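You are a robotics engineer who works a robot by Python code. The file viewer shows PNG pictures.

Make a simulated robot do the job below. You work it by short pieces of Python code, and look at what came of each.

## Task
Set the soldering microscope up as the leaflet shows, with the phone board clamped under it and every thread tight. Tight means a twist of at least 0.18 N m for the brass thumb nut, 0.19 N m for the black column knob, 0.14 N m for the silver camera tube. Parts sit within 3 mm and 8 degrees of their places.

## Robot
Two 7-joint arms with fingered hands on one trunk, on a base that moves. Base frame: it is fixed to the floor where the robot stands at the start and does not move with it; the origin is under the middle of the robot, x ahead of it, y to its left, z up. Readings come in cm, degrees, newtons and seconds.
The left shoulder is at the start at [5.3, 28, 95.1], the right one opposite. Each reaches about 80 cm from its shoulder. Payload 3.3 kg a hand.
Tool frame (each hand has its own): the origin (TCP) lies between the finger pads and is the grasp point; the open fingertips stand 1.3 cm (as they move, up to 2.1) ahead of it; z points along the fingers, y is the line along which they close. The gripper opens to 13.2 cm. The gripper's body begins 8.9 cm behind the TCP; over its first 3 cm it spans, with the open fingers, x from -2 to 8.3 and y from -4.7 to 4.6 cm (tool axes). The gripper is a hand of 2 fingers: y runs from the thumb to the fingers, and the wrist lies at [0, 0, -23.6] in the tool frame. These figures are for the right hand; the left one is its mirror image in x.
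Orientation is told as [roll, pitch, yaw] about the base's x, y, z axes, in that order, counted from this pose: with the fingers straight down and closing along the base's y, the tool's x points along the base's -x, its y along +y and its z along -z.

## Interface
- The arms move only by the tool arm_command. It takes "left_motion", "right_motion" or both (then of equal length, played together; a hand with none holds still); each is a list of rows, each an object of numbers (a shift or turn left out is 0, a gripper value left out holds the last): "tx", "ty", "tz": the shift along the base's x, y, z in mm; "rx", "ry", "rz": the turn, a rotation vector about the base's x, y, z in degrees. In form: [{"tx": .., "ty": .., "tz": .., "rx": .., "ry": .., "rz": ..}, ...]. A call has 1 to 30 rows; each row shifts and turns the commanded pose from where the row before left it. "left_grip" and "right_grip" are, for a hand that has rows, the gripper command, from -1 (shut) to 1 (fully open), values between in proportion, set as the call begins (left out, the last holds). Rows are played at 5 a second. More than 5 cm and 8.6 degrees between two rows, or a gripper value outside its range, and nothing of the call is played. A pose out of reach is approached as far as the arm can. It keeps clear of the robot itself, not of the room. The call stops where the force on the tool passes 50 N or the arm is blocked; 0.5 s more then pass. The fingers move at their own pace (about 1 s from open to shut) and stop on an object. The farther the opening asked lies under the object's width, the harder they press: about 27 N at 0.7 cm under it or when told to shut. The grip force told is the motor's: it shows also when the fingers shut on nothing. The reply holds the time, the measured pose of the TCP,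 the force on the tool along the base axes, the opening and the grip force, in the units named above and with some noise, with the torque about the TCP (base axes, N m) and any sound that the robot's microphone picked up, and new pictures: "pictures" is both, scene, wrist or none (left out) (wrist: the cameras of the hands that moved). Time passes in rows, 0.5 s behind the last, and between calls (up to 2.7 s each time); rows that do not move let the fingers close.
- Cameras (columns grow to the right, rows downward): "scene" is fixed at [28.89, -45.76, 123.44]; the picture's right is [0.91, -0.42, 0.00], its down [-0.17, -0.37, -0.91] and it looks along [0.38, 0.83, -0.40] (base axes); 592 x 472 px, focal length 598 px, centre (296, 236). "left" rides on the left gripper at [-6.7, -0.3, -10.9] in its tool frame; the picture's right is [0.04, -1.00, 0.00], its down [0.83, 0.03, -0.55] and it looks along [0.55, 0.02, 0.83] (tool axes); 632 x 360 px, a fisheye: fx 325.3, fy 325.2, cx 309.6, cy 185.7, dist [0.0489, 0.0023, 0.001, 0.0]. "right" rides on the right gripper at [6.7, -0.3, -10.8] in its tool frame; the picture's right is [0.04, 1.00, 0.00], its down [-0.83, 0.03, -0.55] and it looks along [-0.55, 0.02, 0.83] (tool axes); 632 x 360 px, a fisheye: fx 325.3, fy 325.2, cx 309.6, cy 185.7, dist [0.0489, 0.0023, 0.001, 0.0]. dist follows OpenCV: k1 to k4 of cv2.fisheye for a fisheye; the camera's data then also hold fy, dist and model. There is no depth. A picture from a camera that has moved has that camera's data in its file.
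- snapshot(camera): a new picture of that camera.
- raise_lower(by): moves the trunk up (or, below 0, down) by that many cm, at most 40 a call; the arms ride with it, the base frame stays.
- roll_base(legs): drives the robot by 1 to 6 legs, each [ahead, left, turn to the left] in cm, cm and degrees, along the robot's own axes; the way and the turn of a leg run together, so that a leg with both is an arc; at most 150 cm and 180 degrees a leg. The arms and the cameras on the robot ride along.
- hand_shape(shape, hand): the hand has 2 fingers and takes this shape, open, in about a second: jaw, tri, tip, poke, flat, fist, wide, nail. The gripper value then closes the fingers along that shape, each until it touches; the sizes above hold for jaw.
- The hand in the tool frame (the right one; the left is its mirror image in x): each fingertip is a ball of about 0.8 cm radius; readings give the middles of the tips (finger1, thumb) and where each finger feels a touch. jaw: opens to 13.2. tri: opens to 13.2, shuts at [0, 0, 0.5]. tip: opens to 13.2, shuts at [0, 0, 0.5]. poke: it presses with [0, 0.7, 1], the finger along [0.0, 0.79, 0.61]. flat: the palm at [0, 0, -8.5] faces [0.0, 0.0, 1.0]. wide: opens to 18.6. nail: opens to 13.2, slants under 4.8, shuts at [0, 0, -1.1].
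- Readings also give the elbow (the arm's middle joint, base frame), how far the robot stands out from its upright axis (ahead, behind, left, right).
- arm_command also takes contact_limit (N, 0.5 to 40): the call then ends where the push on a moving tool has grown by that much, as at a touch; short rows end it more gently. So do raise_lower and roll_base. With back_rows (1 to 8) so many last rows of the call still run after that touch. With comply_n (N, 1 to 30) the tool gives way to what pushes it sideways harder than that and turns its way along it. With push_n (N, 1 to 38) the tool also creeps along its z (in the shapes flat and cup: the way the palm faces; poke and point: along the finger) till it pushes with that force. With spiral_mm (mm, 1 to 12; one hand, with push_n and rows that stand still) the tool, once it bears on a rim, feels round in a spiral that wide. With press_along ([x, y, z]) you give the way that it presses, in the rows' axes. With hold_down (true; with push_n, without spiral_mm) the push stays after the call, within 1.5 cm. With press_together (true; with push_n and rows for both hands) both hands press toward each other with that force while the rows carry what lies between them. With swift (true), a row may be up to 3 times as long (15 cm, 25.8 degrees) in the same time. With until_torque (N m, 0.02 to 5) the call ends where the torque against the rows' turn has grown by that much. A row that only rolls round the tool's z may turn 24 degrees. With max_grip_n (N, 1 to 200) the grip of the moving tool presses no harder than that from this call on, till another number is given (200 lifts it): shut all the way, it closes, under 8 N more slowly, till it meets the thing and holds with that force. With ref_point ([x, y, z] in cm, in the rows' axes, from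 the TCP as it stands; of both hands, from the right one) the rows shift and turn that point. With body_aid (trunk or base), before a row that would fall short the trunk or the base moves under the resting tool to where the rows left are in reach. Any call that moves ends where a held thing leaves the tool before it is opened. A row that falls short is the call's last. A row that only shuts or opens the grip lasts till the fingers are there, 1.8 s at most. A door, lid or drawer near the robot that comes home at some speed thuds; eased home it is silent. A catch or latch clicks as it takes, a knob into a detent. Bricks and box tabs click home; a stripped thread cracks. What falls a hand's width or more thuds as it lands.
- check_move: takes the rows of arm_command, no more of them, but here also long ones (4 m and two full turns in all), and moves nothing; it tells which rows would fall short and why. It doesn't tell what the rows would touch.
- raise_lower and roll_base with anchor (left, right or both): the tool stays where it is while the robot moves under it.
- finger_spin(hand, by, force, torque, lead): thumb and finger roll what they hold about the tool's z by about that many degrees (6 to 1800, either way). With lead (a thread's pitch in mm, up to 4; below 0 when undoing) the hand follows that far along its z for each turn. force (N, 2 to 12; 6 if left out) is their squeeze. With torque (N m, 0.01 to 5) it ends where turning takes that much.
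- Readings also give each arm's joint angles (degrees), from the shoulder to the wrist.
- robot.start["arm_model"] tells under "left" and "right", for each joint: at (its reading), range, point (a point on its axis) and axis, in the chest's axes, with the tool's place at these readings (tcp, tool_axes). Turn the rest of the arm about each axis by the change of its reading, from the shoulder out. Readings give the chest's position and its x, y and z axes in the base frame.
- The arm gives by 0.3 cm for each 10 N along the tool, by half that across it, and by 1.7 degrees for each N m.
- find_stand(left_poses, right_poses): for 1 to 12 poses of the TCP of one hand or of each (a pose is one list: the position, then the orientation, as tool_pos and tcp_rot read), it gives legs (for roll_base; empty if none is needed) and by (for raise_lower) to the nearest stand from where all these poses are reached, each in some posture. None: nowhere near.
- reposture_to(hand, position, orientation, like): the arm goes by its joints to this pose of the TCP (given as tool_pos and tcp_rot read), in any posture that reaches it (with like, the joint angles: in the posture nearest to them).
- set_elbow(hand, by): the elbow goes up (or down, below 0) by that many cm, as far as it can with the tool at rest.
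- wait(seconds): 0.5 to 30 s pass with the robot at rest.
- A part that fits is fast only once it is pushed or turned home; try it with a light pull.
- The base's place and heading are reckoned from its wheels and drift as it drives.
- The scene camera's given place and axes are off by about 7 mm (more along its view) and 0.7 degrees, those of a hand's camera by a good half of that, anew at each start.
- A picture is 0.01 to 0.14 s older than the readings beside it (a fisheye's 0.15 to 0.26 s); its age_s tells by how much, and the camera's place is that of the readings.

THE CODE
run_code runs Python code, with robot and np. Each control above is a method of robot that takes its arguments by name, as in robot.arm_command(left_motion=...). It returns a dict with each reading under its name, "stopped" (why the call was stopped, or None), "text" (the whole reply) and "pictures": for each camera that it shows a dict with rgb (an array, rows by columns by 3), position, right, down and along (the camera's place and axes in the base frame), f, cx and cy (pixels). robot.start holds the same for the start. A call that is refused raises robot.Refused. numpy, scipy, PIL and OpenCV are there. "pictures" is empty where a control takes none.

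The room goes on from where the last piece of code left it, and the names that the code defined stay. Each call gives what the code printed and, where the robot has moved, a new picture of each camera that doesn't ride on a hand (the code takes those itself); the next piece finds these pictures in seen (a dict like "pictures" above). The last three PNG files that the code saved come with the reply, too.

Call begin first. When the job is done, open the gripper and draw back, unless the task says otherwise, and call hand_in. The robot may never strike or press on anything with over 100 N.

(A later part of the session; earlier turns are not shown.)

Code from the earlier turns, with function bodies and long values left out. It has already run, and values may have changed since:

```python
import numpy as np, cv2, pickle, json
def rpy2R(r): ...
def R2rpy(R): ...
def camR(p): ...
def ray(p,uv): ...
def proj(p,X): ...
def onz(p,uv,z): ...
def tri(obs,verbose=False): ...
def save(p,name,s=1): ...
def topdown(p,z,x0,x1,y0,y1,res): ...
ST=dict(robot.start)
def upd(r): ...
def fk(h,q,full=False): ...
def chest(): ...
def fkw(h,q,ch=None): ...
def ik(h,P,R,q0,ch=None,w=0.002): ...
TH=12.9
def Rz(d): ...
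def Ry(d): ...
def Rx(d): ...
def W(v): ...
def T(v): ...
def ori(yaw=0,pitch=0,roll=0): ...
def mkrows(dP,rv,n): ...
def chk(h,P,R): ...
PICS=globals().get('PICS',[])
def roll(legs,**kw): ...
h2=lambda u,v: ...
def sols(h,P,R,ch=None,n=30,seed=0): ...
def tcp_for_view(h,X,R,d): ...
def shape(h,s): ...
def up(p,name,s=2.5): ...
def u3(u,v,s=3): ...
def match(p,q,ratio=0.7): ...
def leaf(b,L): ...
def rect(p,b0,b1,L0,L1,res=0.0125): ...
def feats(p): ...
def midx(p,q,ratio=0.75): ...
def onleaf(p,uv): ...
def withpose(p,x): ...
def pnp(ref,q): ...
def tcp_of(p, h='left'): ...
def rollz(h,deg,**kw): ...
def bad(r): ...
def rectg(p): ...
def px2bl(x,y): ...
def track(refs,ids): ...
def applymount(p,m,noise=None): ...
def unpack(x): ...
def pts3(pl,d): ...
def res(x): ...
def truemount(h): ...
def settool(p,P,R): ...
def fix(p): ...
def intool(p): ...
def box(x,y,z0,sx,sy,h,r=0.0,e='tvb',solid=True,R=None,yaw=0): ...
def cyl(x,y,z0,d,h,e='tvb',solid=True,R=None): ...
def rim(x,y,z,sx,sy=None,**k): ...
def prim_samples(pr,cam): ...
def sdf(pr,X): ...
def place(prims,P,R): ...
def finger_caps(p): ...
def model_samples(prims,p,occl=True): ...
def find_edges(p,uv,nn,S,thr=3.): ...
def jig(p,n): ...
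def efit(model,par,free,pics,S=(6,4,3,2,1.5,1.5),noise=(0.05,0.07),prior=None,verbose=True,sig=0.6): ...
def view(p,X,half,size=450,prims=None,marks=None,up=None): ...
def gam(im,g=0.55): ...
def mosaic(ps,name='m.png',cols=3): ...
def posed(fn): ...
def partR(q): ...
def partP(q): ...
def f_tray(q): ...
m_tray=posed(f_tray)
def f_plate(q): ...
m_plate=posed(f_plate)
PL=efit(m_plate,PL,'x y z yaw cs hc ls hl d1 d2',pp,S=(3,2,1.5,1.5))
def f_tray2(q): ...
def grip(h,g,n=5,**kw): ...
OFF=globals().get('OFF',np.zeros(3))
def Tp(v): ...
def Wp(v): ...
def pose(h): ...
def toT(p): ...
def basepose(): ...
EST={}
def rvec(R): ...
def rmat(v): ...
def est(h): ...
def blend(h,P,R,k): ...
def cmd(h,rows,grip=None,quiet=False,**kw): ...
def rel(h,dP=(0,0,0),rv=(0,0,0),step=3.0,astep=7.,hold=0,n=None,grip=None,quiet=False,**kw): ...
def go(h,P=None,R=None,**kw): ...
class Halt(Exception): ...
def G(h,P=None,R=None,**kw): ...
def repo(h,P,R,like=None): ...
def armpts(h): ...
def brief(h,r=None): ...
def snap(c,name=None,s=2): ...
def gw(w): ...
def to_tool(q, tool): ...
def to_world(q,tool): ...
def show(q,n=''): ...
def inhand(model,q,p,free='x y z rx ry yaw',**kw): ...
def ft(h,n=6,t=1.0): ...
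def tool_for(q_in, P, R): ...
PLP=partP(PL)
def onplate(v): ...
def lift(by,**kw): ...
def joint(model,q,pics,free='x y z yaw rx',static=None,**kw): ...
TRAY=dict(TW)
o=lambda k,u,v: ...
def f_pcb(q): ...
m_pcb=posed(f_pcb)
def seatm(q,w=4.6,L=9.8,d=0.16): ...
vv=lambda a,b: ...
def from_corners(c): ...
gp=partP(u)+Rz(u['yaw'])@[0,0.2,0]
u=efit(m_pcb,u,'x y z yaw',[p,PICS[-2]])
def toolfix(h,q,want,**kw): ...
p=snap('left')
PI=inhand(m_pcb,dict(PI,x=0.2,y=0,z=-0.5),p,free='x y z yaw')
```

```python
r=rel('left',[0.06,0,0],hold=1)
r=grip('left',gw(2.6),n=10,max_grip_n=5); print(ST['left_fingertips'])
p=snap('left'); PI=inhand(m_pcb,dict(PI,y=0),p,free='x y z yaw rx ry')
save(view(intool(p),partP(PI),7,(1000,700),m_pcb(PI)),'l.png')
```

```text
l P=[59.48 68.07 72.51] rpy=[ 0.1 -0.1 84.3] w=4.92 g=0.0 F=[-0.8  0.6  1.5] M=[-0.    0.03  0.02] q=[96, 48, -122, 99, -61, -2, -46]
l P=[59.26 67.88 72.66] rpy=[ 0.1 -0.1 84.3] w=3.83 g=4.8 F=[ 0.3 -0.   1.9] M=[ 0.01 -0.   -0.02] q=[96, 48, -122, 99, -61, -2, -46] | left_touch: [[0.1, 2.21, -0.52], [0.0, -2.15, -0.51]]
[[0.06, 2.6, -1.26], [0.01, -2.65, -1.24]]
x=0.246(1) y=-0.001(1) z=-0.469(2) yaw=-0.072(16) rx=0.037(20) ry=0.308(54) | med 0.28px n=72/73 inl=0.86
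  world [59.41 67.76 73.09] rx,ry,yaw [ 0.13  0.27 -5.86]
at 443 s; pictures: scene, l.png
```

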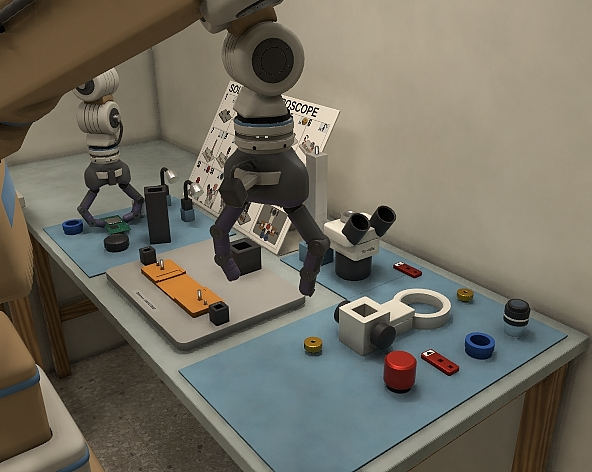

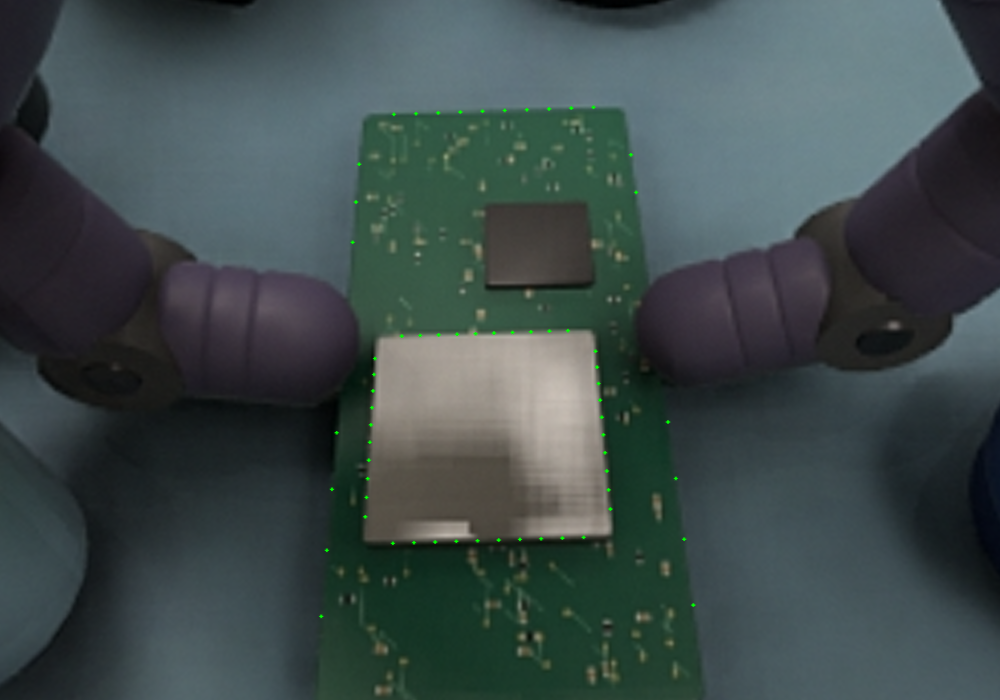

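```python
r=rel('left',[0,0,0.6],n=6,hold=3); print(ST['left_fingertips'])
p=snap('left'); PI=inhand(m_pcb,PI,p,free='x y z yaw rx ry')
r=upd(robot.wait(seconds=3)); brief('left',r); print(ST['left_fingertips'])
p=snap('left'); PI=inhand(m_pcb,PI,p,free='x y z yaw rx ry')
save(view(intool(p),partP(PI),7,(1000,700),m_pcb(PI)),'l.png')
```

```text
l P=[59.47 68.1  72.94] rpy=[ 0.1 -0.1 84.3] w=3.01 g=4.8 F=[0.5 0.4 1. ] M=[-0.   -0.01  0.  ] q=[97, 48, -122, 99, -61, -2, -46] STOP:stopped in row 5 (left hand): the held thing left the tool; the commanded pose is now the measured one | left_touch: [[-0.01, 1.75, -0.42], [0.13, -1.81, -0.53]] / stopped in row 5 (left hand): the held thing left the tool; the commanded pose is now the measured one
[[0.04, 2.18, -1.23], [0.02, -2.26, -1.22]]
x=0.226(2) y=-0.079(2) z=-0.429(4) yaw=-1.332(67) rx=1.053(31) ry=-4.087(100) | med 0.25px n=47/66 inl=0.81
  world [59.53 67.88 73.36] rx,ry,yaw [ 0.71 -4.2  -7.14]
l P=[59.47 68.1  72.96] rpy=[ 0.1 -0.1 84.3] w=2.92 g=5.0 F=[0.8 0.2 1.2] M=[ 0.02  0.01 -0.01] q=[97, 48, -122, 99, -61, -2, -46] | left_touch: [[0.0, 1.75, -0.48], [0.15, -1.77, -0.6]]
[[0.04, 2.18, -1.23], [0.02, -2.26, -1.22]]
x=0.315(2) y=-0.139(1) z=-0.255(4) yaw=0.383(33) rx=0.195(27) ry=-5.118(72) | med 0.24px n=55/68 inl=0.73
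  world [59.59 67.79 73.18] rx,ry,yaw [-0.25 -5.13 -5.43]
at 447 s; pictures: scene, l.png
```

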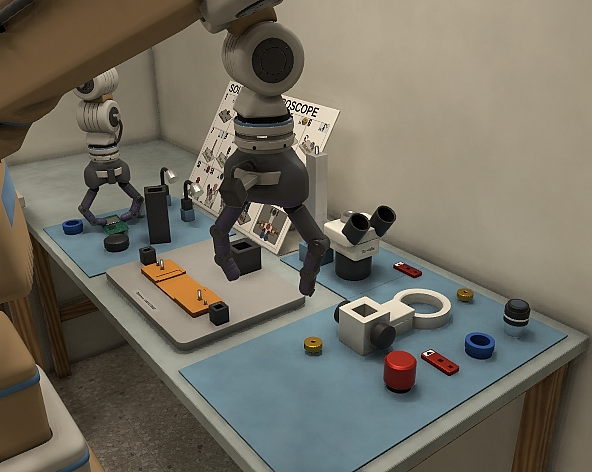

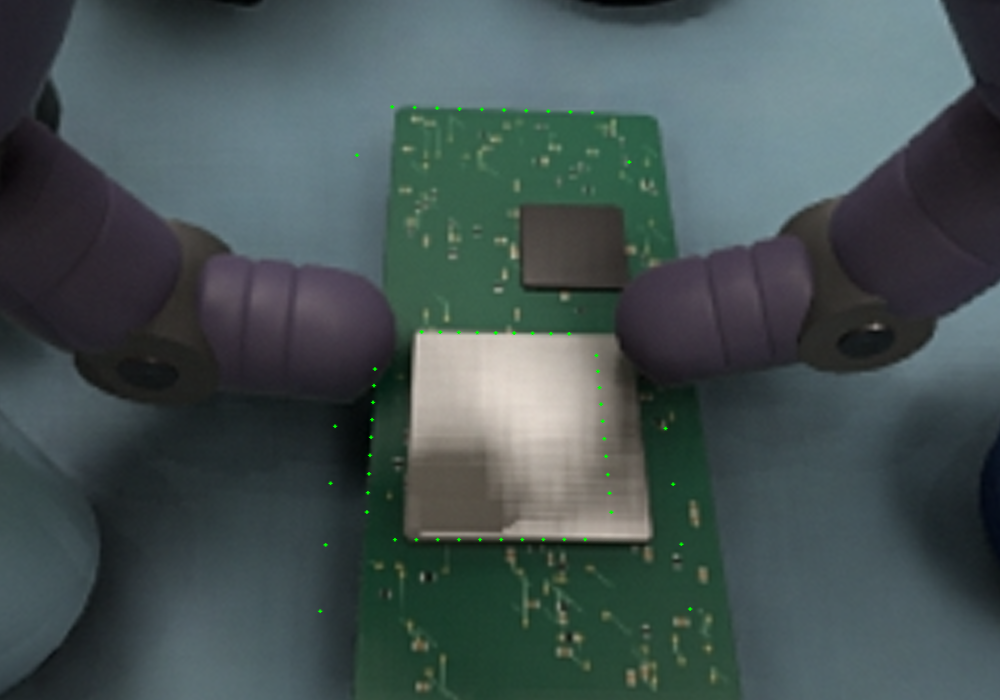

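```python
r=rel('left',[0,0,-0.15],n=2,hold=1,grip=gw(4.0))
r=grip('left',gw(4.9),n=4)
r=rel('left',[0,0,2.0],n=5,hold=2)
p=snap('left')
best=None
for dy,ry in((0,0),(-0.6,0),(-0.9,0),(-0.8,-16)):
    c=efit(m_pcb,dict(u,x=u['x']+dy,z=73.1,rx=0,ry=ry),'x y z yaw ry',[p],noise=None,S=(8,6,4,3,2,1.5))
save(gam(topdown(p,73.1,53,66,61,75,0.02),.7),'l.png')
```

```text
l P=[59.45 68.03 72.76] rpy=[ 0.1 -0.1 84.3] w=3.79 g=0.0 F=[-0.2  0.3  0.2] M=[ 0.   -0.03 -0.02] q=[97, 48, -122, 99, -61, -2, -46]
l P=[59.45 68.04 72.76] rpy=[ 0.1 -0.1 84.3] w=4.94 g=0.1 F=[-0.2 -0.2 -0.1] M=[0.   0.02 0.03] q=[97, 48, -122, 99, -61, -2, -46]
l P=[59.44 68.   74.81] rpy=[ 0.   0.  84.3] w=4.94 g=0.0 F=[-0.3 -0.3  0.1] M=[ 0.    0.   -0.03] q=[99, 49, -121, 101, -64, 0, -45]
x=59.545(1) y=67.870(1) z=73.235(3) yaw=-4.806(38) ry=-2.403(101) | med 0.42px n=58/80 inl=0.74
x=59.056(1) y=67.906(1) z=73.203(2) yaw=-5.828(17) ry=-0.356(63) | med 0.31px n=80/80 inl=0.91
x=58.707(1) y=67.944(1) z=73.213(3) yaw=-1.693(27) ry=-6.975(90) | med 0.33px n=49/79 inl=0.71
x=59.056(1) y=67.907(1) z=73.204(2) yaw=-5.820(17) ry=-0.356(63) | med 0.30px n=80/80 inl=0.91
at 452 s; pictures: scene, l.png
```

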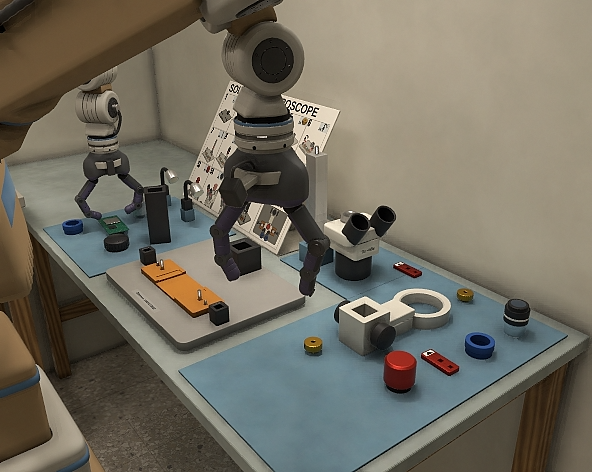

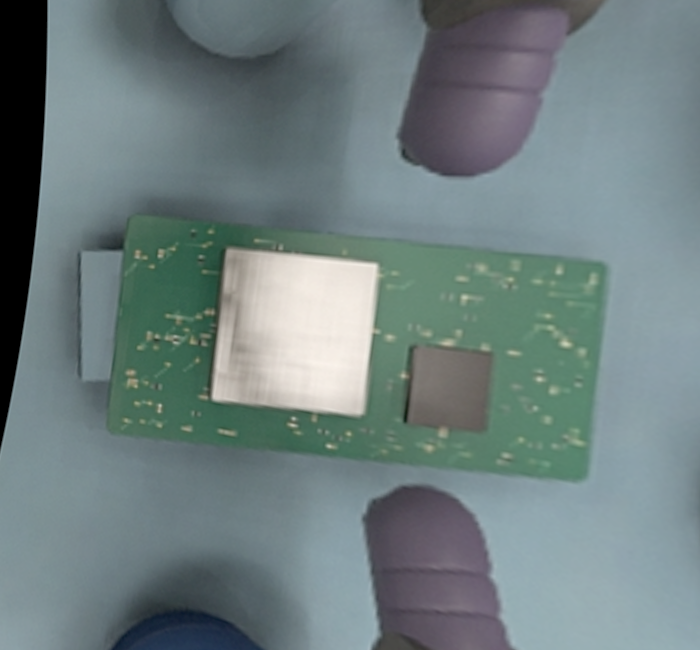

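```python
PI=inhand(m_pcb,to_tool(dict(c,ry=0),p['tool']),p,free='x y z yaw')
r=toolfix('left',PI,[0.3,0,0.3],step=0.4,hold=2,contact_limit=3)
p=snap('left'); PI=inhand(m_pcb,dict(PI,x=0.3,y=0,z=0.3),p,free='x y z yaw')
r=toolfix('left',PI,[0.3,0,-0.85],step=0.15,hold=2,contact_limit=2.5)
p=snap('left'); PI=inhand(m_pcb,dict(PI,x=0.3,y=0,z=-0.85),p,free='x y z yaw'); print(ST['left_fingertips'])
r=grip('left',gw(4.1),n=5,max_grip_n=2); print(ST['left_fingertips'])
r=rel('left',[0.6,0,0],n=4,hold=1); print(ST['left_fingertips'])
p=snap('left'); PI=inhand(m_pcb,dict(PI,y=0),p,free='x y z yaw rx ry')
save(view(intool(p),partP(PI),7,(1000,700),m_pcb(PI)),'l.png')
```

```text
x=0.176(1) y=0.442(1) z=1.651(2) yaw=-0.021(17) | med 0.30px n=80/80 inl=0.88
  world [59.01 67.91 73.15] rx,ry,yaw [ 0.01  0.02 -5.88]
l P=[59.02 68.41 73.43] rpy=[ 0.1 -0.1 84.3] w=4.94 g=0.0 F=[ 0.3 -0.2 -0.2] M=[ 0.03 -0.01 -0.03] q=[97, 49, -122, 100, -62, -2, -46]
x=0.469(1) y=-0.089(1) z=0.265(2) yaw=0.041(15) | med 0.26px n=80/80 inl=0.85
  world [59.08 67.82 73.18] rx,ry,yaw [ 0.04  0.02 -5.85]
l P=[59.14 68.07 72.32] rpy=[ 0.1  0.  84.3] w=4.94 g=0.1 F=[-0.2  0.5 -0. ] M=[ 0.01 -0.    0.01] q=[96, 48, -122, 99, -61, -3, -46]
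x=0.176(1) y=0.031(0) z=-0.833(2) yaw=-0.021(14) | med 0.27px n=79/80 inl=0.89
  world [59.08 67.91 73.16] rx,ry,yaw [-0.01  0.04 -5.9 ]
[[0.12, 3.21, -0.97], [0.02, -3.33, -1.1]]
l P=[59.13 68.08 72.35] rpy=[ 0.1 -0.1 84.3] w=4.29 g=1.6 F=[-0.  -0.3  0.2] M=[-0.01  0.05 -0.01] q=[96, 48, -122, 99, -61, -3, -46] | left_touch: [[0.01, 1.95, -0.89], [-0.04, -2.44, -0.93]]
[[0.05, 2.66, -1.09], [-0.02, -3.13, -1.14]]
l P=[59.69 68.07 72.42] rpy=[ 0.1  0.  84.3] w=3.87 g=0.7 F=[-1.3 -0.1  0.4] M=[ 0.02 -0.    0.01] q=[95, 47, -121, 97, -61, -2, -47] | left_touch: [[-0.01, 1.94, -0.98], [-0.01, -2.36, -1.06]]
[[0.05, 2.66, -1.09], [-0.02, -3.13, -1.14]]
x=0.174(1) y=-0.228(1) z=-0.861(2) yaw=0.539(14) rx=0.034(19) ry=-0.530(50) | med 0.28px n=76/78 inl=0.87
  world [59.92 67.88 73.22] rx,ry,yaw [-0.03 -0.47 -5.34]
at 459 s; pictures: scene, l.png
```

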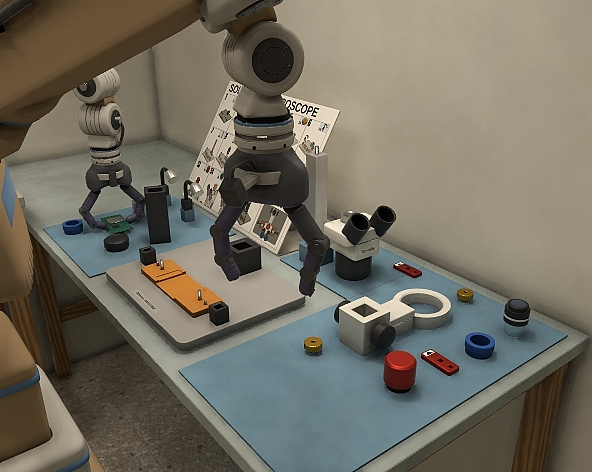

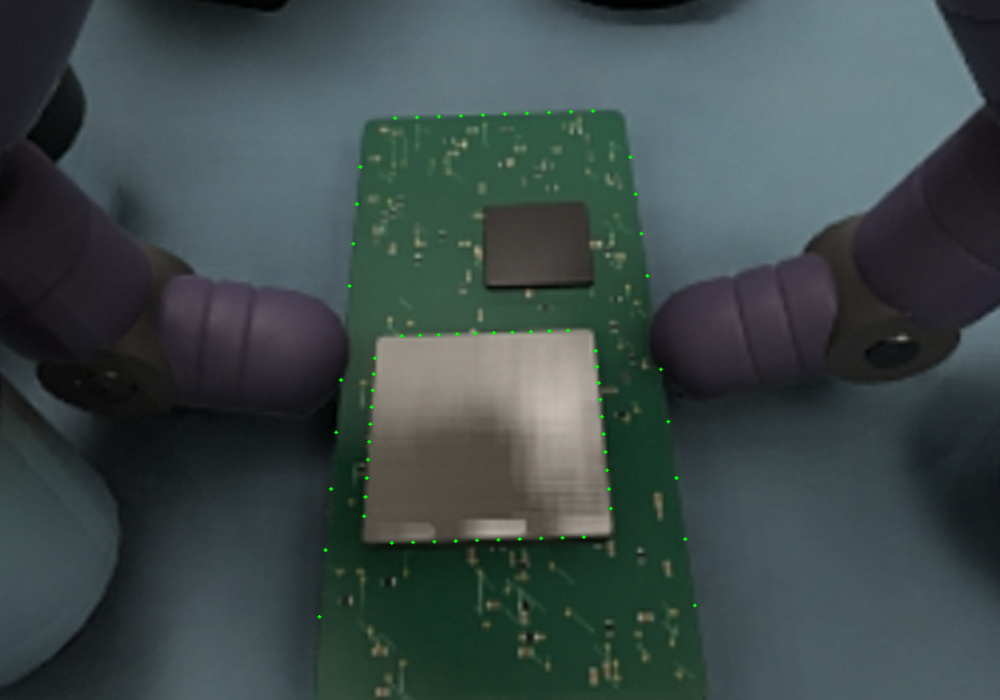

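```python
def st(h='left'):
    r=upd(robot.wait(seconds=1.0)); tch=[l for l in r['text'].split('\n') if l.startswith(h+'_touch')]
    print('  z',pose(h)[0][2],'w',ST[h+'_gripper_width'],'g',ST[h+'_grasp_force'],'F',T(r[h+'_mean force']).round(1),ST[h+'_fingertips'],tch)
r=rel('left',[-0.2,0,0],n=2,hold=1)
r=grip('left',gw(2.4),n=5,max_grip_n=6)
for i in range(4): st()
p=snap('left'); PI=inhand(m_pcb,dict(PI,y=-0.1),p,free='x y z yaw rx ry')
save(view(intool(p),partP(PI),7,(1000,700),m_pcb(PI)),'l.png')
```

```text
l P=[59.48 68.03 72.27] rpy=[ 0.1 -0.1 84.3] w=4.3 g=1.8 F=[ 0.2 -0.2  1.3] M=[0.02 0.01 0.  ] q=[95, 48, -121, 98, -61, -2, -46] | left_touch: [[-0.02, 1.96, -1.03], [-0.02, -2.47, -1.07]]
l P=[59.64 68.09 72.35] rpy=[ 0.  -0.1 84.3] w=3.77 g=5.1 F=[0.3 0.3 2.1] M=[-0.01 -0.02 -0.01] q=[96, 48, -121, 98, -61, -2, -46] | left_touch: [[0.03, 2.02, -0.9], [0.0, -2.45, -0.83]]
  z 72.35999999999999 w 3.77 g 4.8 F [0.6 0.3 2.7] [[0.0, 2.54, -1.23], [0.01, -2.95, -1.04]] ['left_touch: [[0.06, 2.09, -0.92], [-0.01, -2.5, -0.89]]']
  z 72.35999999999999 w 3.77 g 5.4 F [0.3 0.2 2.6] [[0.0, 2.54, -1.23], [0.01, -2.95, -1.04]] ['left_touch: [[-0.09, 2.08, -0.89], [-0.07, -2.41, -0.84]]']
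  z 72.35999999999999 w 3.77 g 4.8 F [ 0.7 -0.1  2.3] [[0.0, 2.54, -1.23], [0.01, -2.95, -1.04]] ['left_touch: [[0.01, 2.1, -0.96], [-0.02, -2.39, -0.87]]']
  z 72.36999999999999 w 3.7 g 4.7 F [0.5 0.1 2.6] [[0.06, 2.48, -1.1], [0.01, -2.95, -1.04]] ['left_touch: [[0.02, 2.06, -0.91], [-0.04, -2.44, -0.89]]']
x=0.177(1) y=-0.221(1) z=-0.774(2) yaw=0.534(16) rx=0.072(19) ry=0.317(51) | med 0.26px n=73/74 inl=0.84
  world [59.78 67.88 73.11] rx,ry,yaw [ 0.14  0.31 -5.32]
at 464 s; pictures: scene, l.png
```

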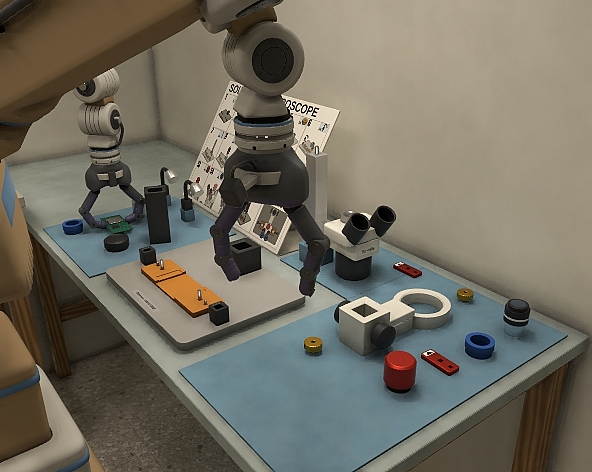

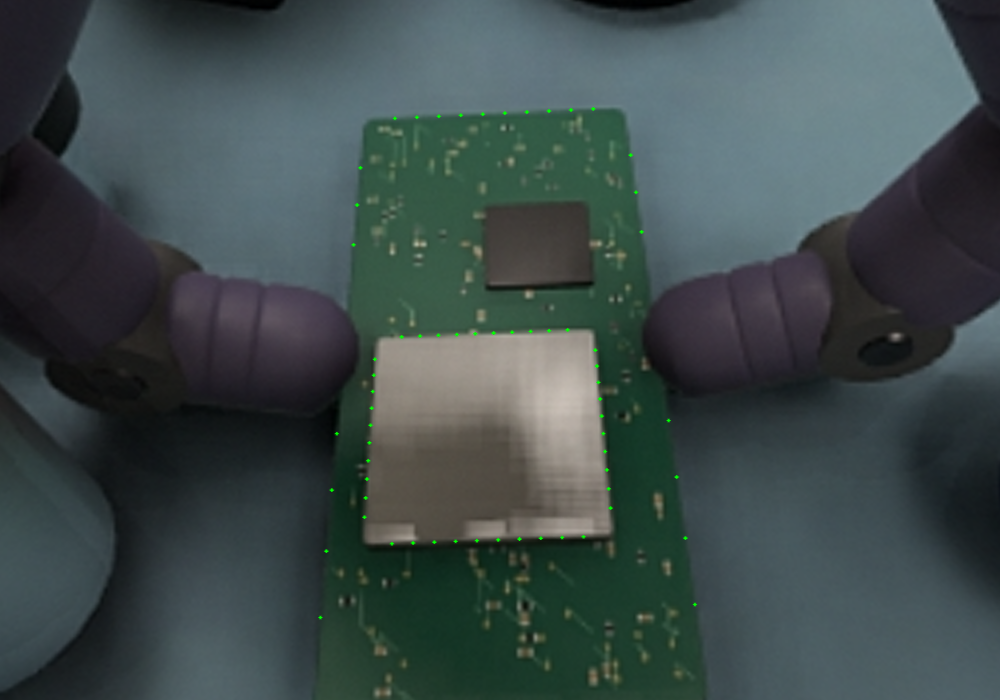

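```python
for i in range(9):
    r=rel('left',[0,0,0.05],n=1,hold=2,quiet=True); st()
    if r['stopped']: print(r['stopped'])
    if ST['left_gripper_width']<2.7: break
p=snap('left'); PI=inhand(m_pcb,dict(PI,z=-0.55),p,free='x y z yaw rx ry',S=(8,6,4,3,2,1.5))
save(view(intool(p),partP(PI),7,(1000,700),m_pcb(PI)),'l.png')
```

```text
z 72.40999999999998 w 3.7 g 4.9 F [-0.4 -0.1  3.2] [[0.06, 2.48, -1.1], [0.01, -2.95, -1.04]] ['left_touch: [[-0.03, 1.98, -0.82], [-0.01, -2.37, -0.78]]']
  z 72.46999999999998 w 3.7 g 4.8 F [ 0.8 -0.3  4. ] [[0.06, 2.48, -1.1], [0.01, -2.95, -1.04]] ['left_touch: [[-0.03, 2.0, -0.66], [0.03, -2.44, -0.71]]']
  z 72.64999999999999 w 3.19 g 6.2 F [-0.4  0.1  5. ] [[0.04, 2.17, -1.16], [-0.01, -2.64, -1.23]] ['left_touch: [[0.01, 2.0, -0.45], [0.02, -2.45, -0.46]]']
  z 72.63999999999999 w 3.0 g 6.2 F [-1.1  0.2  5.6] [[-0.06, 2.03, -1.12], [0.03, -2.53, -1.25]] ['left_touch: [[-0.07, 1.89, -0.51], [-0.02, -2.52, -0.6]]']
  z 72.68999999999998 w 2.95 g 5.9 F [-0.4  0.5  3.6] [[-0.06, 2.03, -1.12], [0.03, -2.53, -1.25]] ['left_touch: [[-0.04, 1.9, -0.42], [-0.07, -2.41, -0.47]]']
  z 72.68999999999998 w 2.95 g 5.7 F [-0.8  0.5  3.7] [[-0.06, 2.03, -1.12], [0.03, -2.53, -1.25]] ['left_touch: [[0.03, 1.96, -0.49], [0.02, -2.39, -0.49]]']
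  z 72.70999999999998 w 2.89 g 4.8 F [0.2 0.3 1.6] [[-0.04, 2.1, -1.13], [0.03, -2.53, -1.25]] ['left_touch: [[-0.05, 1.8, -0.52], [0.02, -2.55, -0.52]]']
  z 72.72999999999999 w 2.83 g 5.9 F [0.1 0.2 0. ] [[-0.01, 1.99, -1.09], [0.03, -2.53, -1.25]] ['left_touch: [[0.01, 1.76, -0.51], [0.04, -2.54, -0.49]]']
  z 72.84999999999998 w 2.83 g 5.9 F [ 0.1 -0.1 -0.2] [[-0.01, 1.99, -1.09], [0.03, -2.53, -1.25]] ['left_touch: [[0.06, 1.82, -0.51], [0.03, -2.54, -0.53]]']
x=0.231(1) y=-0.366(1) z=-0.442(2) yaw=0.348(20) rx=0.048(20) ry=0.236(59) | med 0.26px n=66/68 inl=0.88
  world [59.85 67.87 73.29] rx,ry,yaw [ 0.15  0.24 -5.41]
at 480 s; pictures: scene, l.png
```

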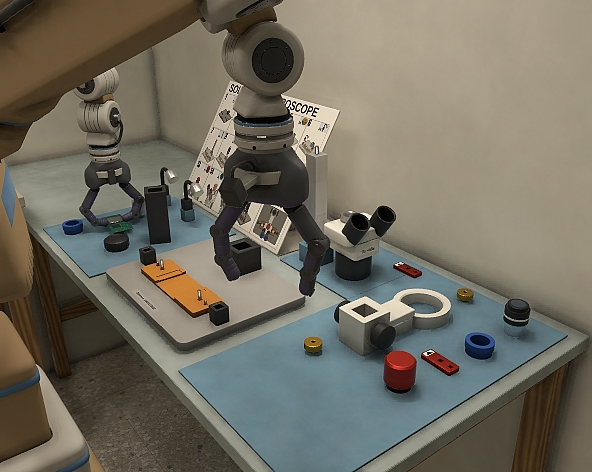

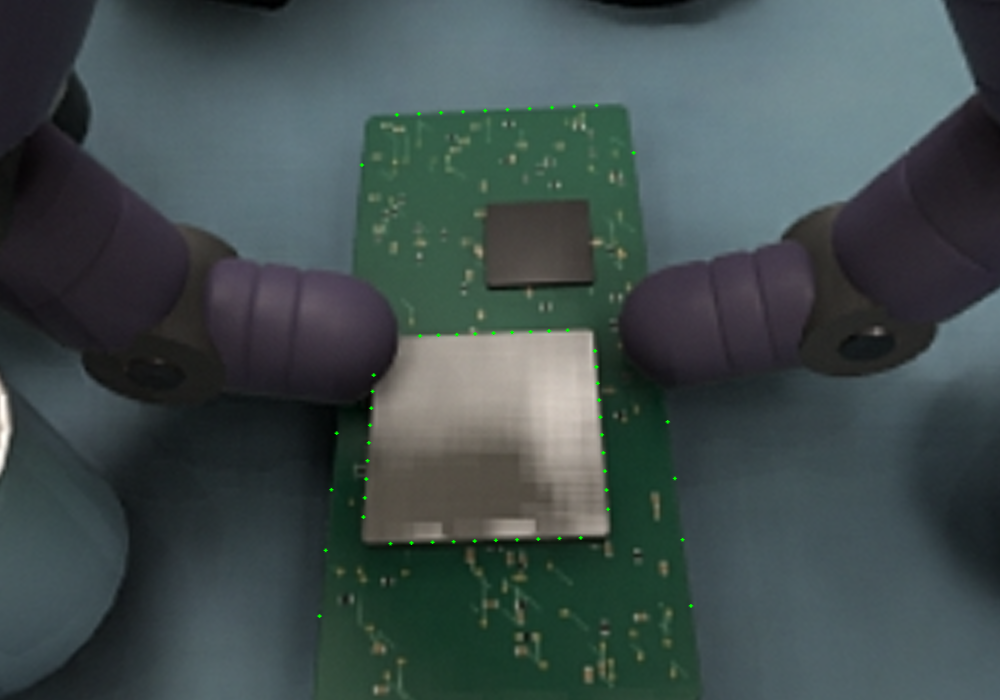

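```python
r=rel('left',[0,0,1.0],n=5,hold=2); st(); st()
p=snap('left'); PI=inhand(m_pcb,PI,p,free='x y z yaw rx ry')
if not r['stopped'] and abs(PI['ry'])<3:
    r=rel('left',[0,0,6.0],step=0.5,hold=2); st()
    p=snap('left'); PI=inhand(m_pcb,PI,p,free='x y z yaw rx ry')
up(p,'l.png',1.5)
```

```text
l P=[59.48 68.12 73.75] rpy=[ 0.1 -0.1 84.5] w=2.83 g=6.1 F=[ 0.1  0.1 -0.5] M=[-0.04  0.02  0.02] q=[98, 48, -121, 100, -63, -1, -46] | left_touch: [[-0.04, 1.73, -0.51], [-0.02, -2.61, -0.5]]
  z 73.72999999999999 w 2.83 g 6.4 F [-0.2  0.  -0.2] [[-0.01, 1.99, -1.09], [0.03, -2.53, -1.25]] ['left_touch: [[-0.02, 1.77, -0.55], [0.08, -2.47, -0.54]]']
  z 73.72999999999999 w 2.83 g 6.4 F [-0.  -0.1 -0. ] [[-0.01, 1.99, -1.09], [0.03, -2.53, -1.25]] ['left_touch: [[-0.04, 1.75, -0.51], [-0.01, -2.5, -0.47]]']
x=0.264(1) y=-0.372(1) z=-0.402(3) yaw=0.431(21) rx=-0.085(20) ry=0.307(59) | med 0.21px n=67/68 inl=0.96
  world [59.86 67.83 74.19] rx,ry,yaw [ 0.03  0.35 -5.31]
l P=[59.49 68.17 79.71] rpy=[ 0.  -0.1 84.5] w=2.84 g=5.7 F=[-0.4  0.   0.2] M=[-0.02 -0.02 -0.02] q=[106, 51, -118, 105, -71, 3, -43] | left_touch: [[-0.02, 1.83, -0.54], [0.06, -2.48, -0.52]]
  z 79.68999999999998 w 2.84 g 6.0 F [-0.1  0.2 -0.2] [[-0.01, 1.99, -1.09], [0.03, -2.53, -1.25]] ['left_touch: [[0.04, 1.85, -0.51], [0.01, -2.54, -0.48]]']
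x=0.226(1) y=-0.371(1) z=-0.448(2) yaw=0.422(20) rx=-0.003(19) ry=0.645(60) | med 0.22px n=66/68 inl=0.97
  world [59.84 67.9  80.21] rx,ry,yaw [ 0.14  0.66 -5.3 ]
at 487 s; pictures: scene, l.png
```

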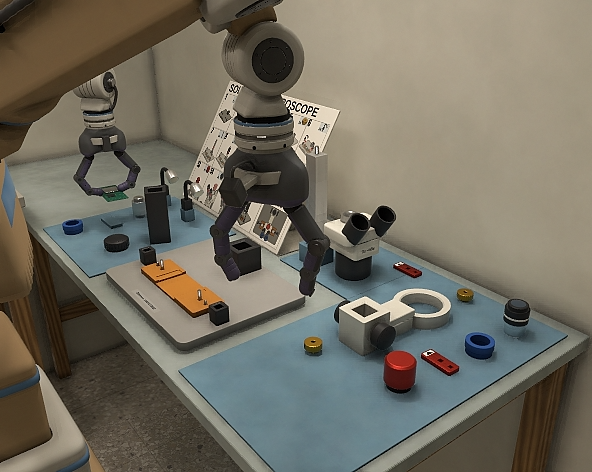

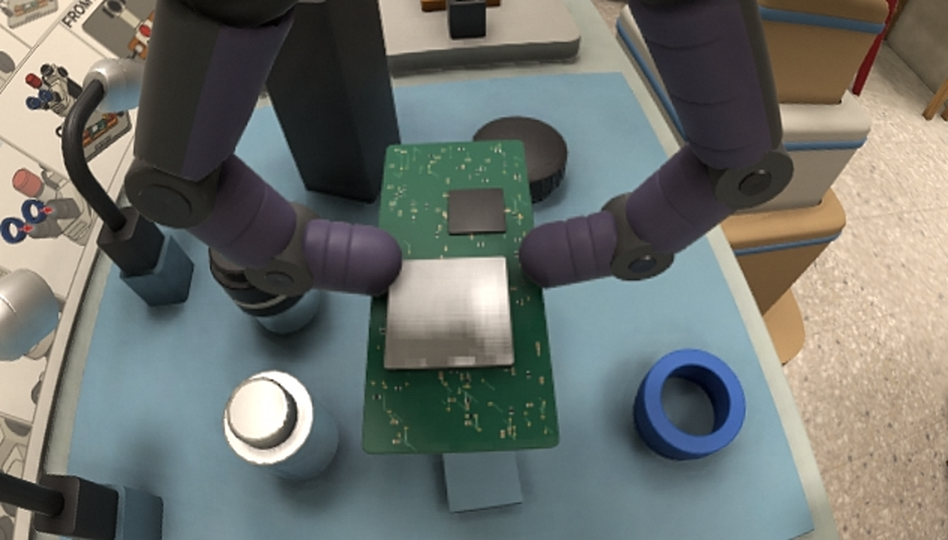

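```python
STATIC=m_plate(PL)+m_tray(TRAY); TRAY['ry']=0; TRAY['rx']=0
STATIC=m_plate(PL)+m_tray(TRAY)
G('left',[54,66,86],ori(90),step=1.5,quiet=True)
G('left',[54,44,84],step=1.5,quiet=True)
PI['ry']=0.3; PI['rx']=0
TP=partP(TRAY); TRr=Rz(TRAY['yaw'])
Pt,Rt=tool_for(PI,TP+[0,0,4],TRr); G('left',Pt,Rt,step=1.5,quiet=True)
Pt,Rt=tool_for(PI,TP+[0,0,1.0],TRr); G('left',Pt,Rt,step=0.5,hold=2)
p=snap('left'); PI=inhand(m_pcb,PI,p,free='x y z yaw')
def align(model,q_in,pics,h,free='x y z yaw',**kw):
    w=joint(model,to_world(q_in,est(h)),pics,free=free,noise=kw.pop('noise',(0.08,0.1)),**kw); return w
PW=align(m_pcb,PI,[p],'left'); print('err',TRr.T@(partP(PW)-TP),PW['yaw']-TRAY['yaw'])
save(view(PW['_pics'][0],TP,9,(1000,900),STATIC+m_pcb(PW)),'l.png')
```

```text
l P=[56.7  32.71 75.41] rpy=[-0.3  0.  90.1] w=2.83 g=6.3 F=[ 0.3 -0.2 -0.1] M=[-0.01  0.01 -0.01] q=[98, -13, -117, 82, -63, 9, 6] | left_touch: [[0.03, 1.79, -0.49], [0.0, -2.48, -0.52]]
x=0.247(1) y=-0.393(1) z=-0.418(1) yaw=0.384(16) | med 0.16px n=67/68 inl=0.96
  world [57.08 32.37 75.8 ] rx,ry,yaw [-0.02  0.    0.21]
x=57.109(1) y=32.435(1) z=75.865(2) yaw=0.240(16) | med 0.25px n=285/306 inl=0.86
err [0.04 0.13 1.05] 0.04518219494007672
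at 497 s; pictures: scene, l.png
```

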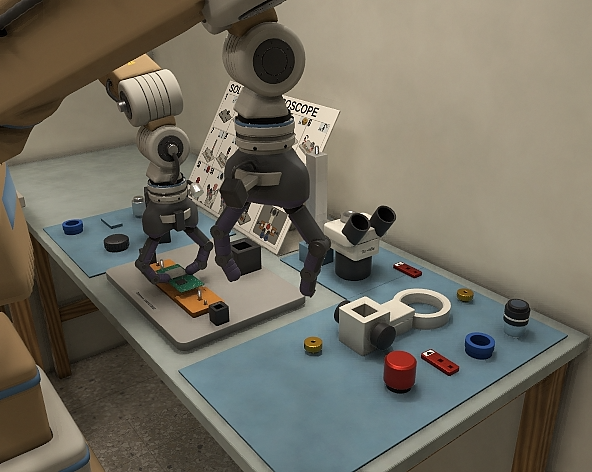

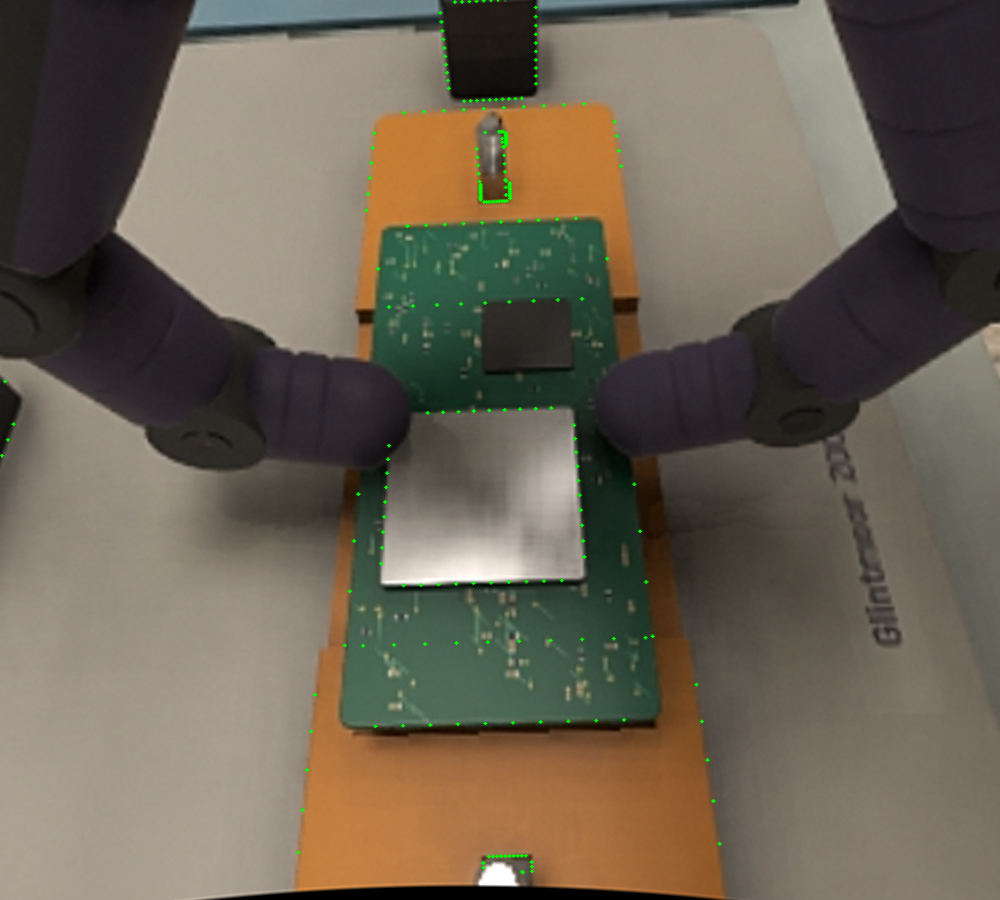

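```python
def perr(w,P,R): return np.asarray(P)-partP(w), rvec(R@partR(w).T)
for hgt in (0.35,0.25):
    d,rv=perr(PW,TP+[0,0,hgt],TRr); r=rel('left',d,rv=[0,0,rv[2]],step=0.2,hold=2,quiet=True)
    p=snap('left'); PW=align(m_pcb,PI,[p],'left'); print('err',TRr.T@(partP(PW)-TP),PW['yaw']-TRAY['yaw'])
    if np.abs((partP(PW)-TP)[:2]).max()<0.04: break
d,rv=perr(PW,TP,TRr)
r=rel('left',[d[0],d[1],d[2]-0.08],n=6,hold=2,contact_limit=2.0); st()
p=snap('left'); PI2=inhand(m_pcb,PI,p,free='x y z yaw rx ry'); PW=align(m_pcb,PI2,[p],'left',free='x y z yaw rx ry'); print('err',TRr.T@(partP(PW)-TP),PW['yaw']-TRAY['yaw'])
save(gam(view(PW['_pics'][0],TP,7,(1000,1000)),.7),'l.png')
```

```text
x=57.036(1) y=32.374(1) z=75.200(2) yaw=0.285(16) | med 0.22px n=273/291 inl=0.94
err [-0.03  0.07  0.39] 0.09016818129913914
x=57.063(1) y=32.335(1) z=75.068(2) yaw=-0.150(16) | med 0.24px n=248/254 inl=0.92
err [-0.    0.03  0.26] -0.3446374427321217
l P=[56.73 32.3  74.3 ] rpy=[-0.1 -0.1 89.6] w=2.83 g=6.9 F=[-0.1 -0.5  0.2] M=[-0.02 -0.02 -0.01] q=[97, -14, -118, 80, -62, 8, 4] STOP:stopped in row 7 (left hand): the force on the tool changed by as much as was asked; the commanded pose now lies on the row's line, as far along as the tool got | left_touch: [[0.01, 1.81, -0.43], [0.02, -2.5, -0.51]] / stopped in row 7 (left hand): the force on the tool changed by as much as was asked; the commanded pose now lies on the row's line, as far along as the tool got
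  z 74.29999999999998 w 2.82 g 6.3 F [0.1 0.1 0.8] [[-0.01, 1.99, -1.09], [0.03, -2.53, -1.25]] ['left_touch: [[0.0, 1.81, -0.4], [0.06, -2.45, -0.47]]']
x=0.209(1) y=-0.399(1) z=-0.482(2) yaw=0.246(18) rx=-0.698(22) ry=0.556(59) | med 0.26px n=67/68 inl=0.82
  world [57.13 32.09 74.78] rx,ry,yaw [-0.65  0.42 -0.38]
x=57.096(1) y=32.264(1) z=74.775(2) yaw=-0.324(18) rx=-0.643(23) ry=0.488(59) | med 0.25px n=246/261 inl=0.85
err [ 0.03 -0.04 -0.04] -0.5181793637912903
at 502 s; pictures: scene, l.png
```

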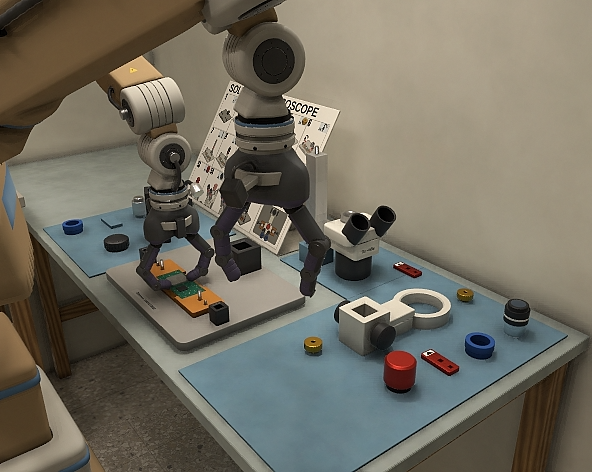

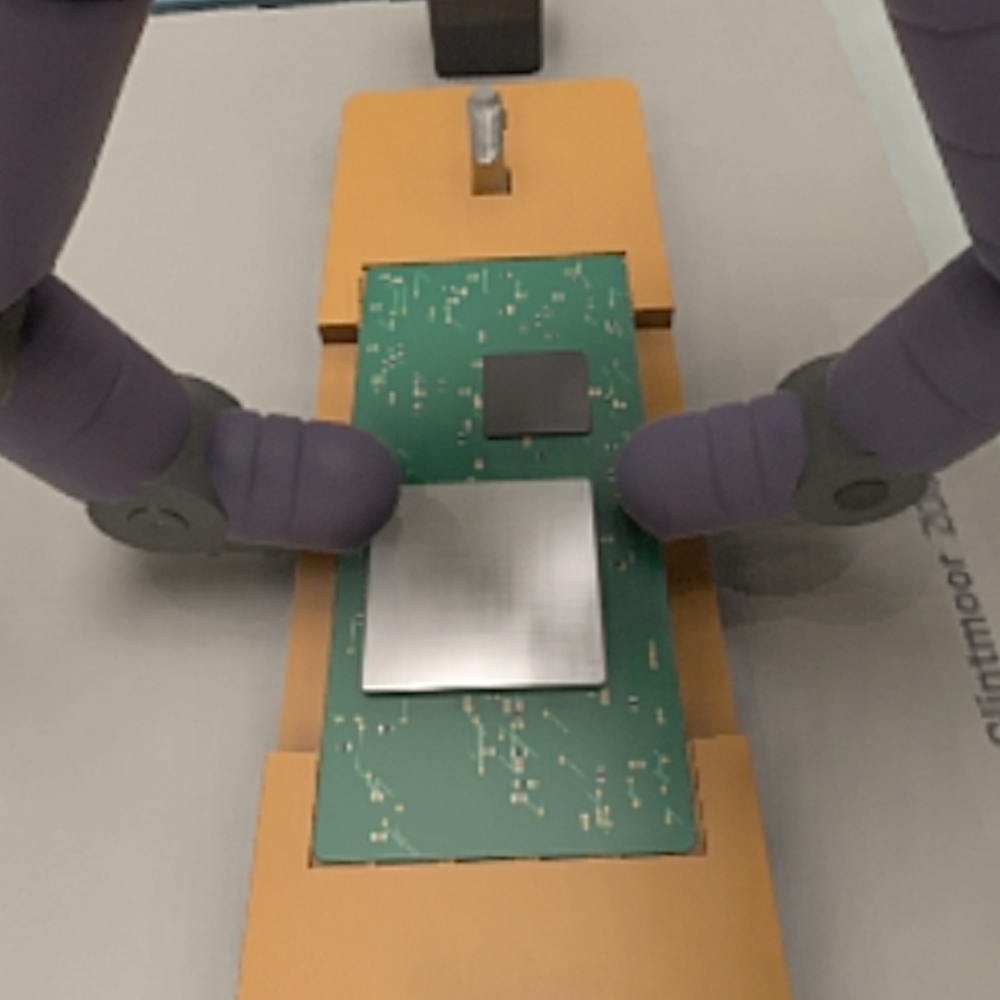

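```python
for w in(3.2,3.8,4.4,5.0): r=grip('left',gw(w),n=3,quiet=True)
brief('left',r); print(ST['left_fingertips'])
r=rel('left',[0,0,1.2],n=6,hold=1,contact_limit=3)
r=rel('left',[0,3,4],step=1.5,hold=2); pa=snap('left')
G('left',[56,38,82],ori(180),hold=3); pb=snap('left')
PW=joint(m_pcb,dict(PW,rx=0,ry=0),[pa,pb],free='x y z yaw rx ry',noise=(0.08,0.1)); print('err',TRr.T@(partP(PW)-TP),PW['yaw']-TRAY['yaw'])
mosaic([gam(view(q,TP,7,(900,800)),.7) for q in PW['_pics']],cols=2)
```

```text
l P=[56.61 32.31 74.14] rpy=[-0.1 -0.1 89.5] w=4.95 g=0.1 F=[ 0.2 -0.3 -0.1] M=[ 0.01 -0.03 -0.02] q=[97, -14, -118, 80, -62, 8, 5]
[[0.04, 3.31, -1.02], [0.04, -3.5, -0.84]]
l P=[56.54 32.41 75.51] rpy=[-0.1 -0.1 89.5] w=4.95 g=0.1 F=[0.3 0.4 0.2] M=[ 0.    0.02 -0.01] q=[98, -13, -117, 82, -63, 9, 5]
l P=[56.62 35.28 79.57] rpy=[-0.2 -0.1 89.5] w=4.95 g=0.0 F=[-0.3  0.   0. ] M=[-0.01  0.03 -0.01] q=[104, -6, -112, 92, -66, 10, 7]
l P=[56.06 37.95 81.98] rpy=[  -0.3    0.1 -180. ] w=4.95 g=0.0 F=[ 0.1 -0.2  0.1] M=[0.01 0.01 0.  ] q=[105, 0, -108, 100, -71, 9, 99]
x=57.038(1) y=32.283(1) z=74.799(2) yaw=0.152(14) rx=-0.541(20) ry=0.549(43) | med 0.26px n=937/989 inl=0.92
err [-0.03 -0.02 -0.01] -0.0421786079547809
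at 513 s; pictures: scene, m.png
```

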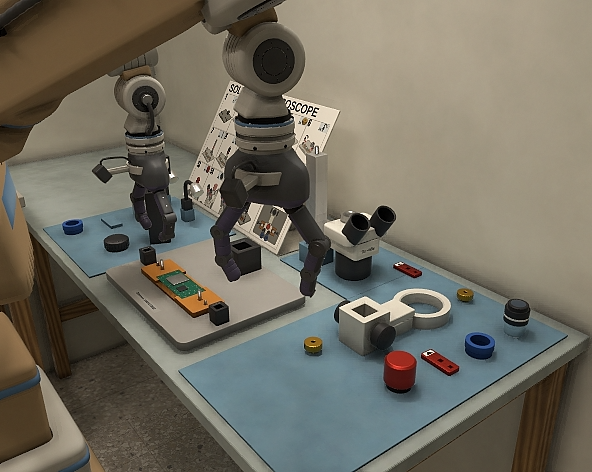

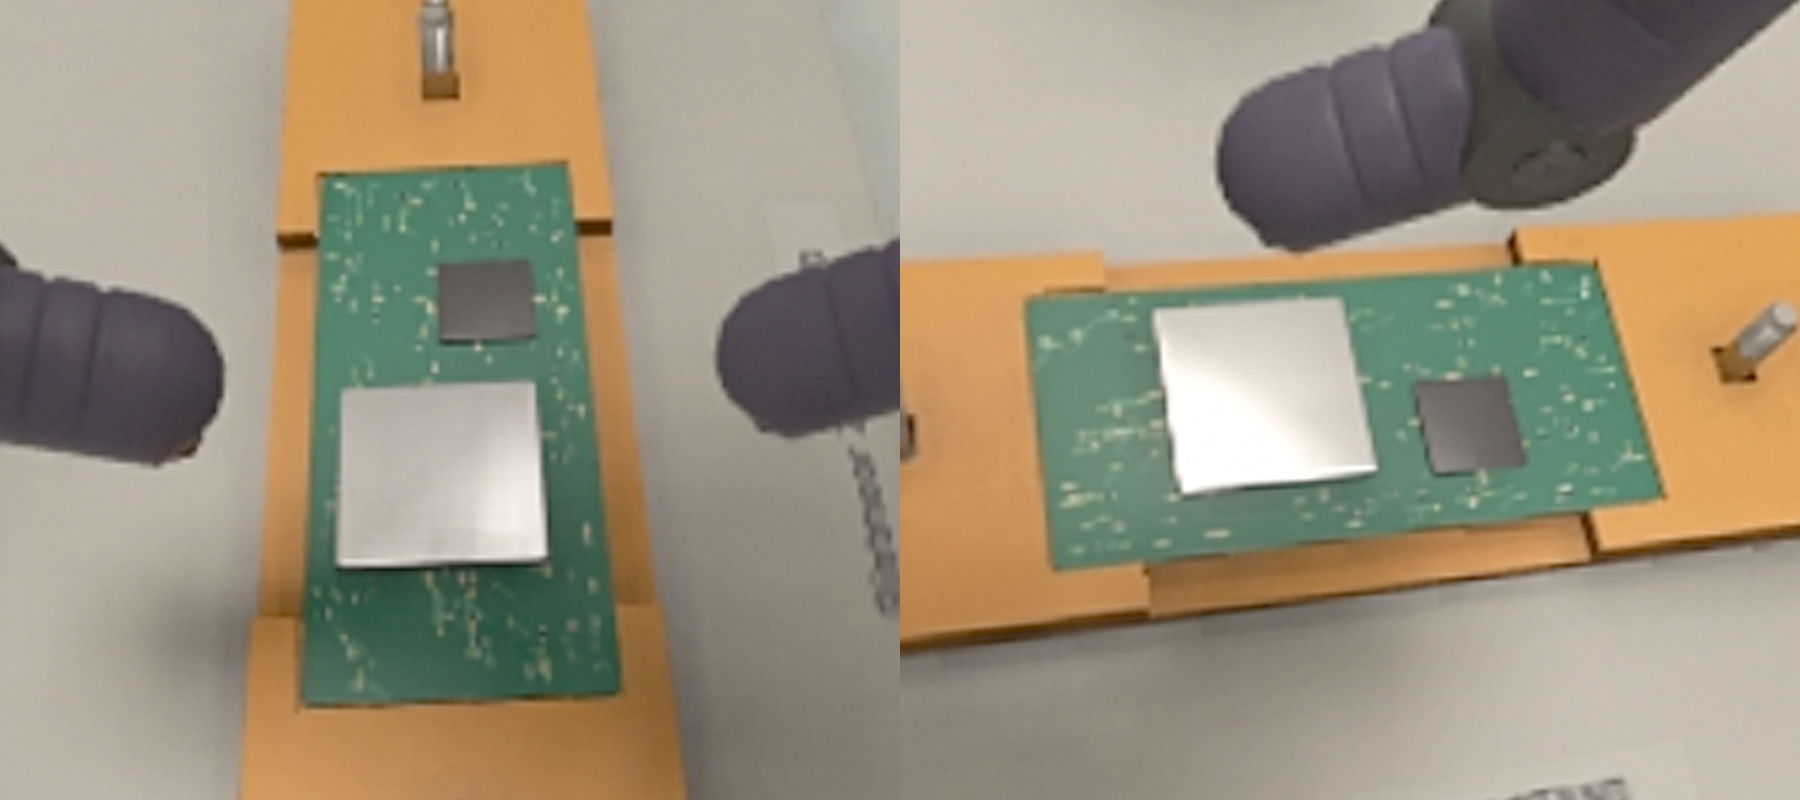

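```python
BOARD=dict(PW,rx=0,ry=0); BOARD.pop('_pics')
STATIC=m_plate(PL)+m_tray(TRAY)+m_pcb(BOARD)
def rob(v,yaw=0):
    b=basepose(); return np.r_[b[:2],0]+Rz(b[2])@np.array(v,float), ori(b[2]+yaw)
def drive(a,b,hd,**kw):
    B=basepose(); d=Rz(-B[2])@[a-B[0],b-B[1],0]; legs=[]
    if np.hypot(*d[:2])>0.3: legs.append([float(d[0]),float(d[1]),0.])
    if abs(hd-B[2])>0.3:
        if kw.pop('turnfirst',False):
            d=Rz(-hd)@[a-B[0],b-B[1],0]; legs=[[0.,0.,float(hd-B[2])]]+([[float(d[0]),float(d[1]),0.]] if legs else [])
        else: legs.append([0.,0.,float(hd-B[2])])
    kw.pop('turnfirst',None)
    r=upd(robot.roll_base(legs=legs,**kw)); EST.clear(); brief('left',r); brief('right'); print('base',basepose(),ST['stands out']); return r
def register(pics,static=None,S=(14,10,7,4,3,2,1.5,1.5),init=(0,0,0),apply=True):
    global TH,OFF
    st=STATIC if static is None else static; c=PLP.copy()
    mdl=lambda q:place(st,c+[q['x'],q['y'],q['z']]-Rz(q['yaw'])@c,Rz(q['yaw']))
    q=efit(mdl,dict(x=init[0],y=init[1],z=0,yaw=init[2]),'x y z yaw',pics,S=S,prior=dict(z=0.03))
    if apply:
        OFF=Rz(-q['yaw'])@(OFF-c-[q['x'],q['y'],0])+c; TH=TH+q['yaw']; EST.clear(); print('TH',TH,'OFF',OFF,'base',basepose())
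    return q,mdl(q)
G('left',[52,52,92],ori(170),quiet=True); shape('left','jaw')
G('left',[53,56,92],ori(180),grip=0,quiet=True,max_grip_n=200)
G('right',[53,6,92],ori(10),quiet=True)
lift(7)
drive(25,24,50)
```

```text
l P=[52.12 51.92 91.78] rpy=[  0.1  -0.1 170.2] w=12.66 g=0.1 F=[-0.1 -0.2 -0.2] M=[-0.   -0.01  0.04] q=[128, 29, -110, 131, -69, 22, 90]
[[0.07, 7.22, 0.6], [0.0, -7.35, 0.49]]
l P=[53.05 56.33 98.87] rpy=[ -0.2  -0.1 179.9] w=6.6 g=0.1 F=[ 1.  -0.4  1.5] M=[ 0.02 -0.02  0.03] q=[117, 39, -98, 129, -84, 20, 90]
r P=[53.13  6.12 98.83] rpy=[-0.2  0.3 10. ] w=7.26 g=0.1 F=[ 0.3  0.3 -0.4] M=[-0.01  0.01 -0.03] q=[118, 41, -100, 129, -84, 20, 78]
chest [ 22.93  31.54 120.19] [-48.5, 27.6]
l P=[25.53 63.68 98.98] rpy=[   0.     0.  -129.5] w=6.6 g=0.1 F=[-0.1 -0.3  0.1] M=[0.03 0.02 0.  ] q=[117, 39, -98, 129, -84, 20, 90]
r P=[64.09 32.05 98.92] rpy=[-0.3  0.2 60.6] w=7.26 g=0.1 F=[0.7 0.  0. ] M=[-0.02 -0.01  0.02] q=[118, 40, -100, 129, -84, 20, 78]
base [24.76 23.86 50.7 ] [35.0, 30.7, 50.4, 51.1]
at 523 s; pictures: scene
```

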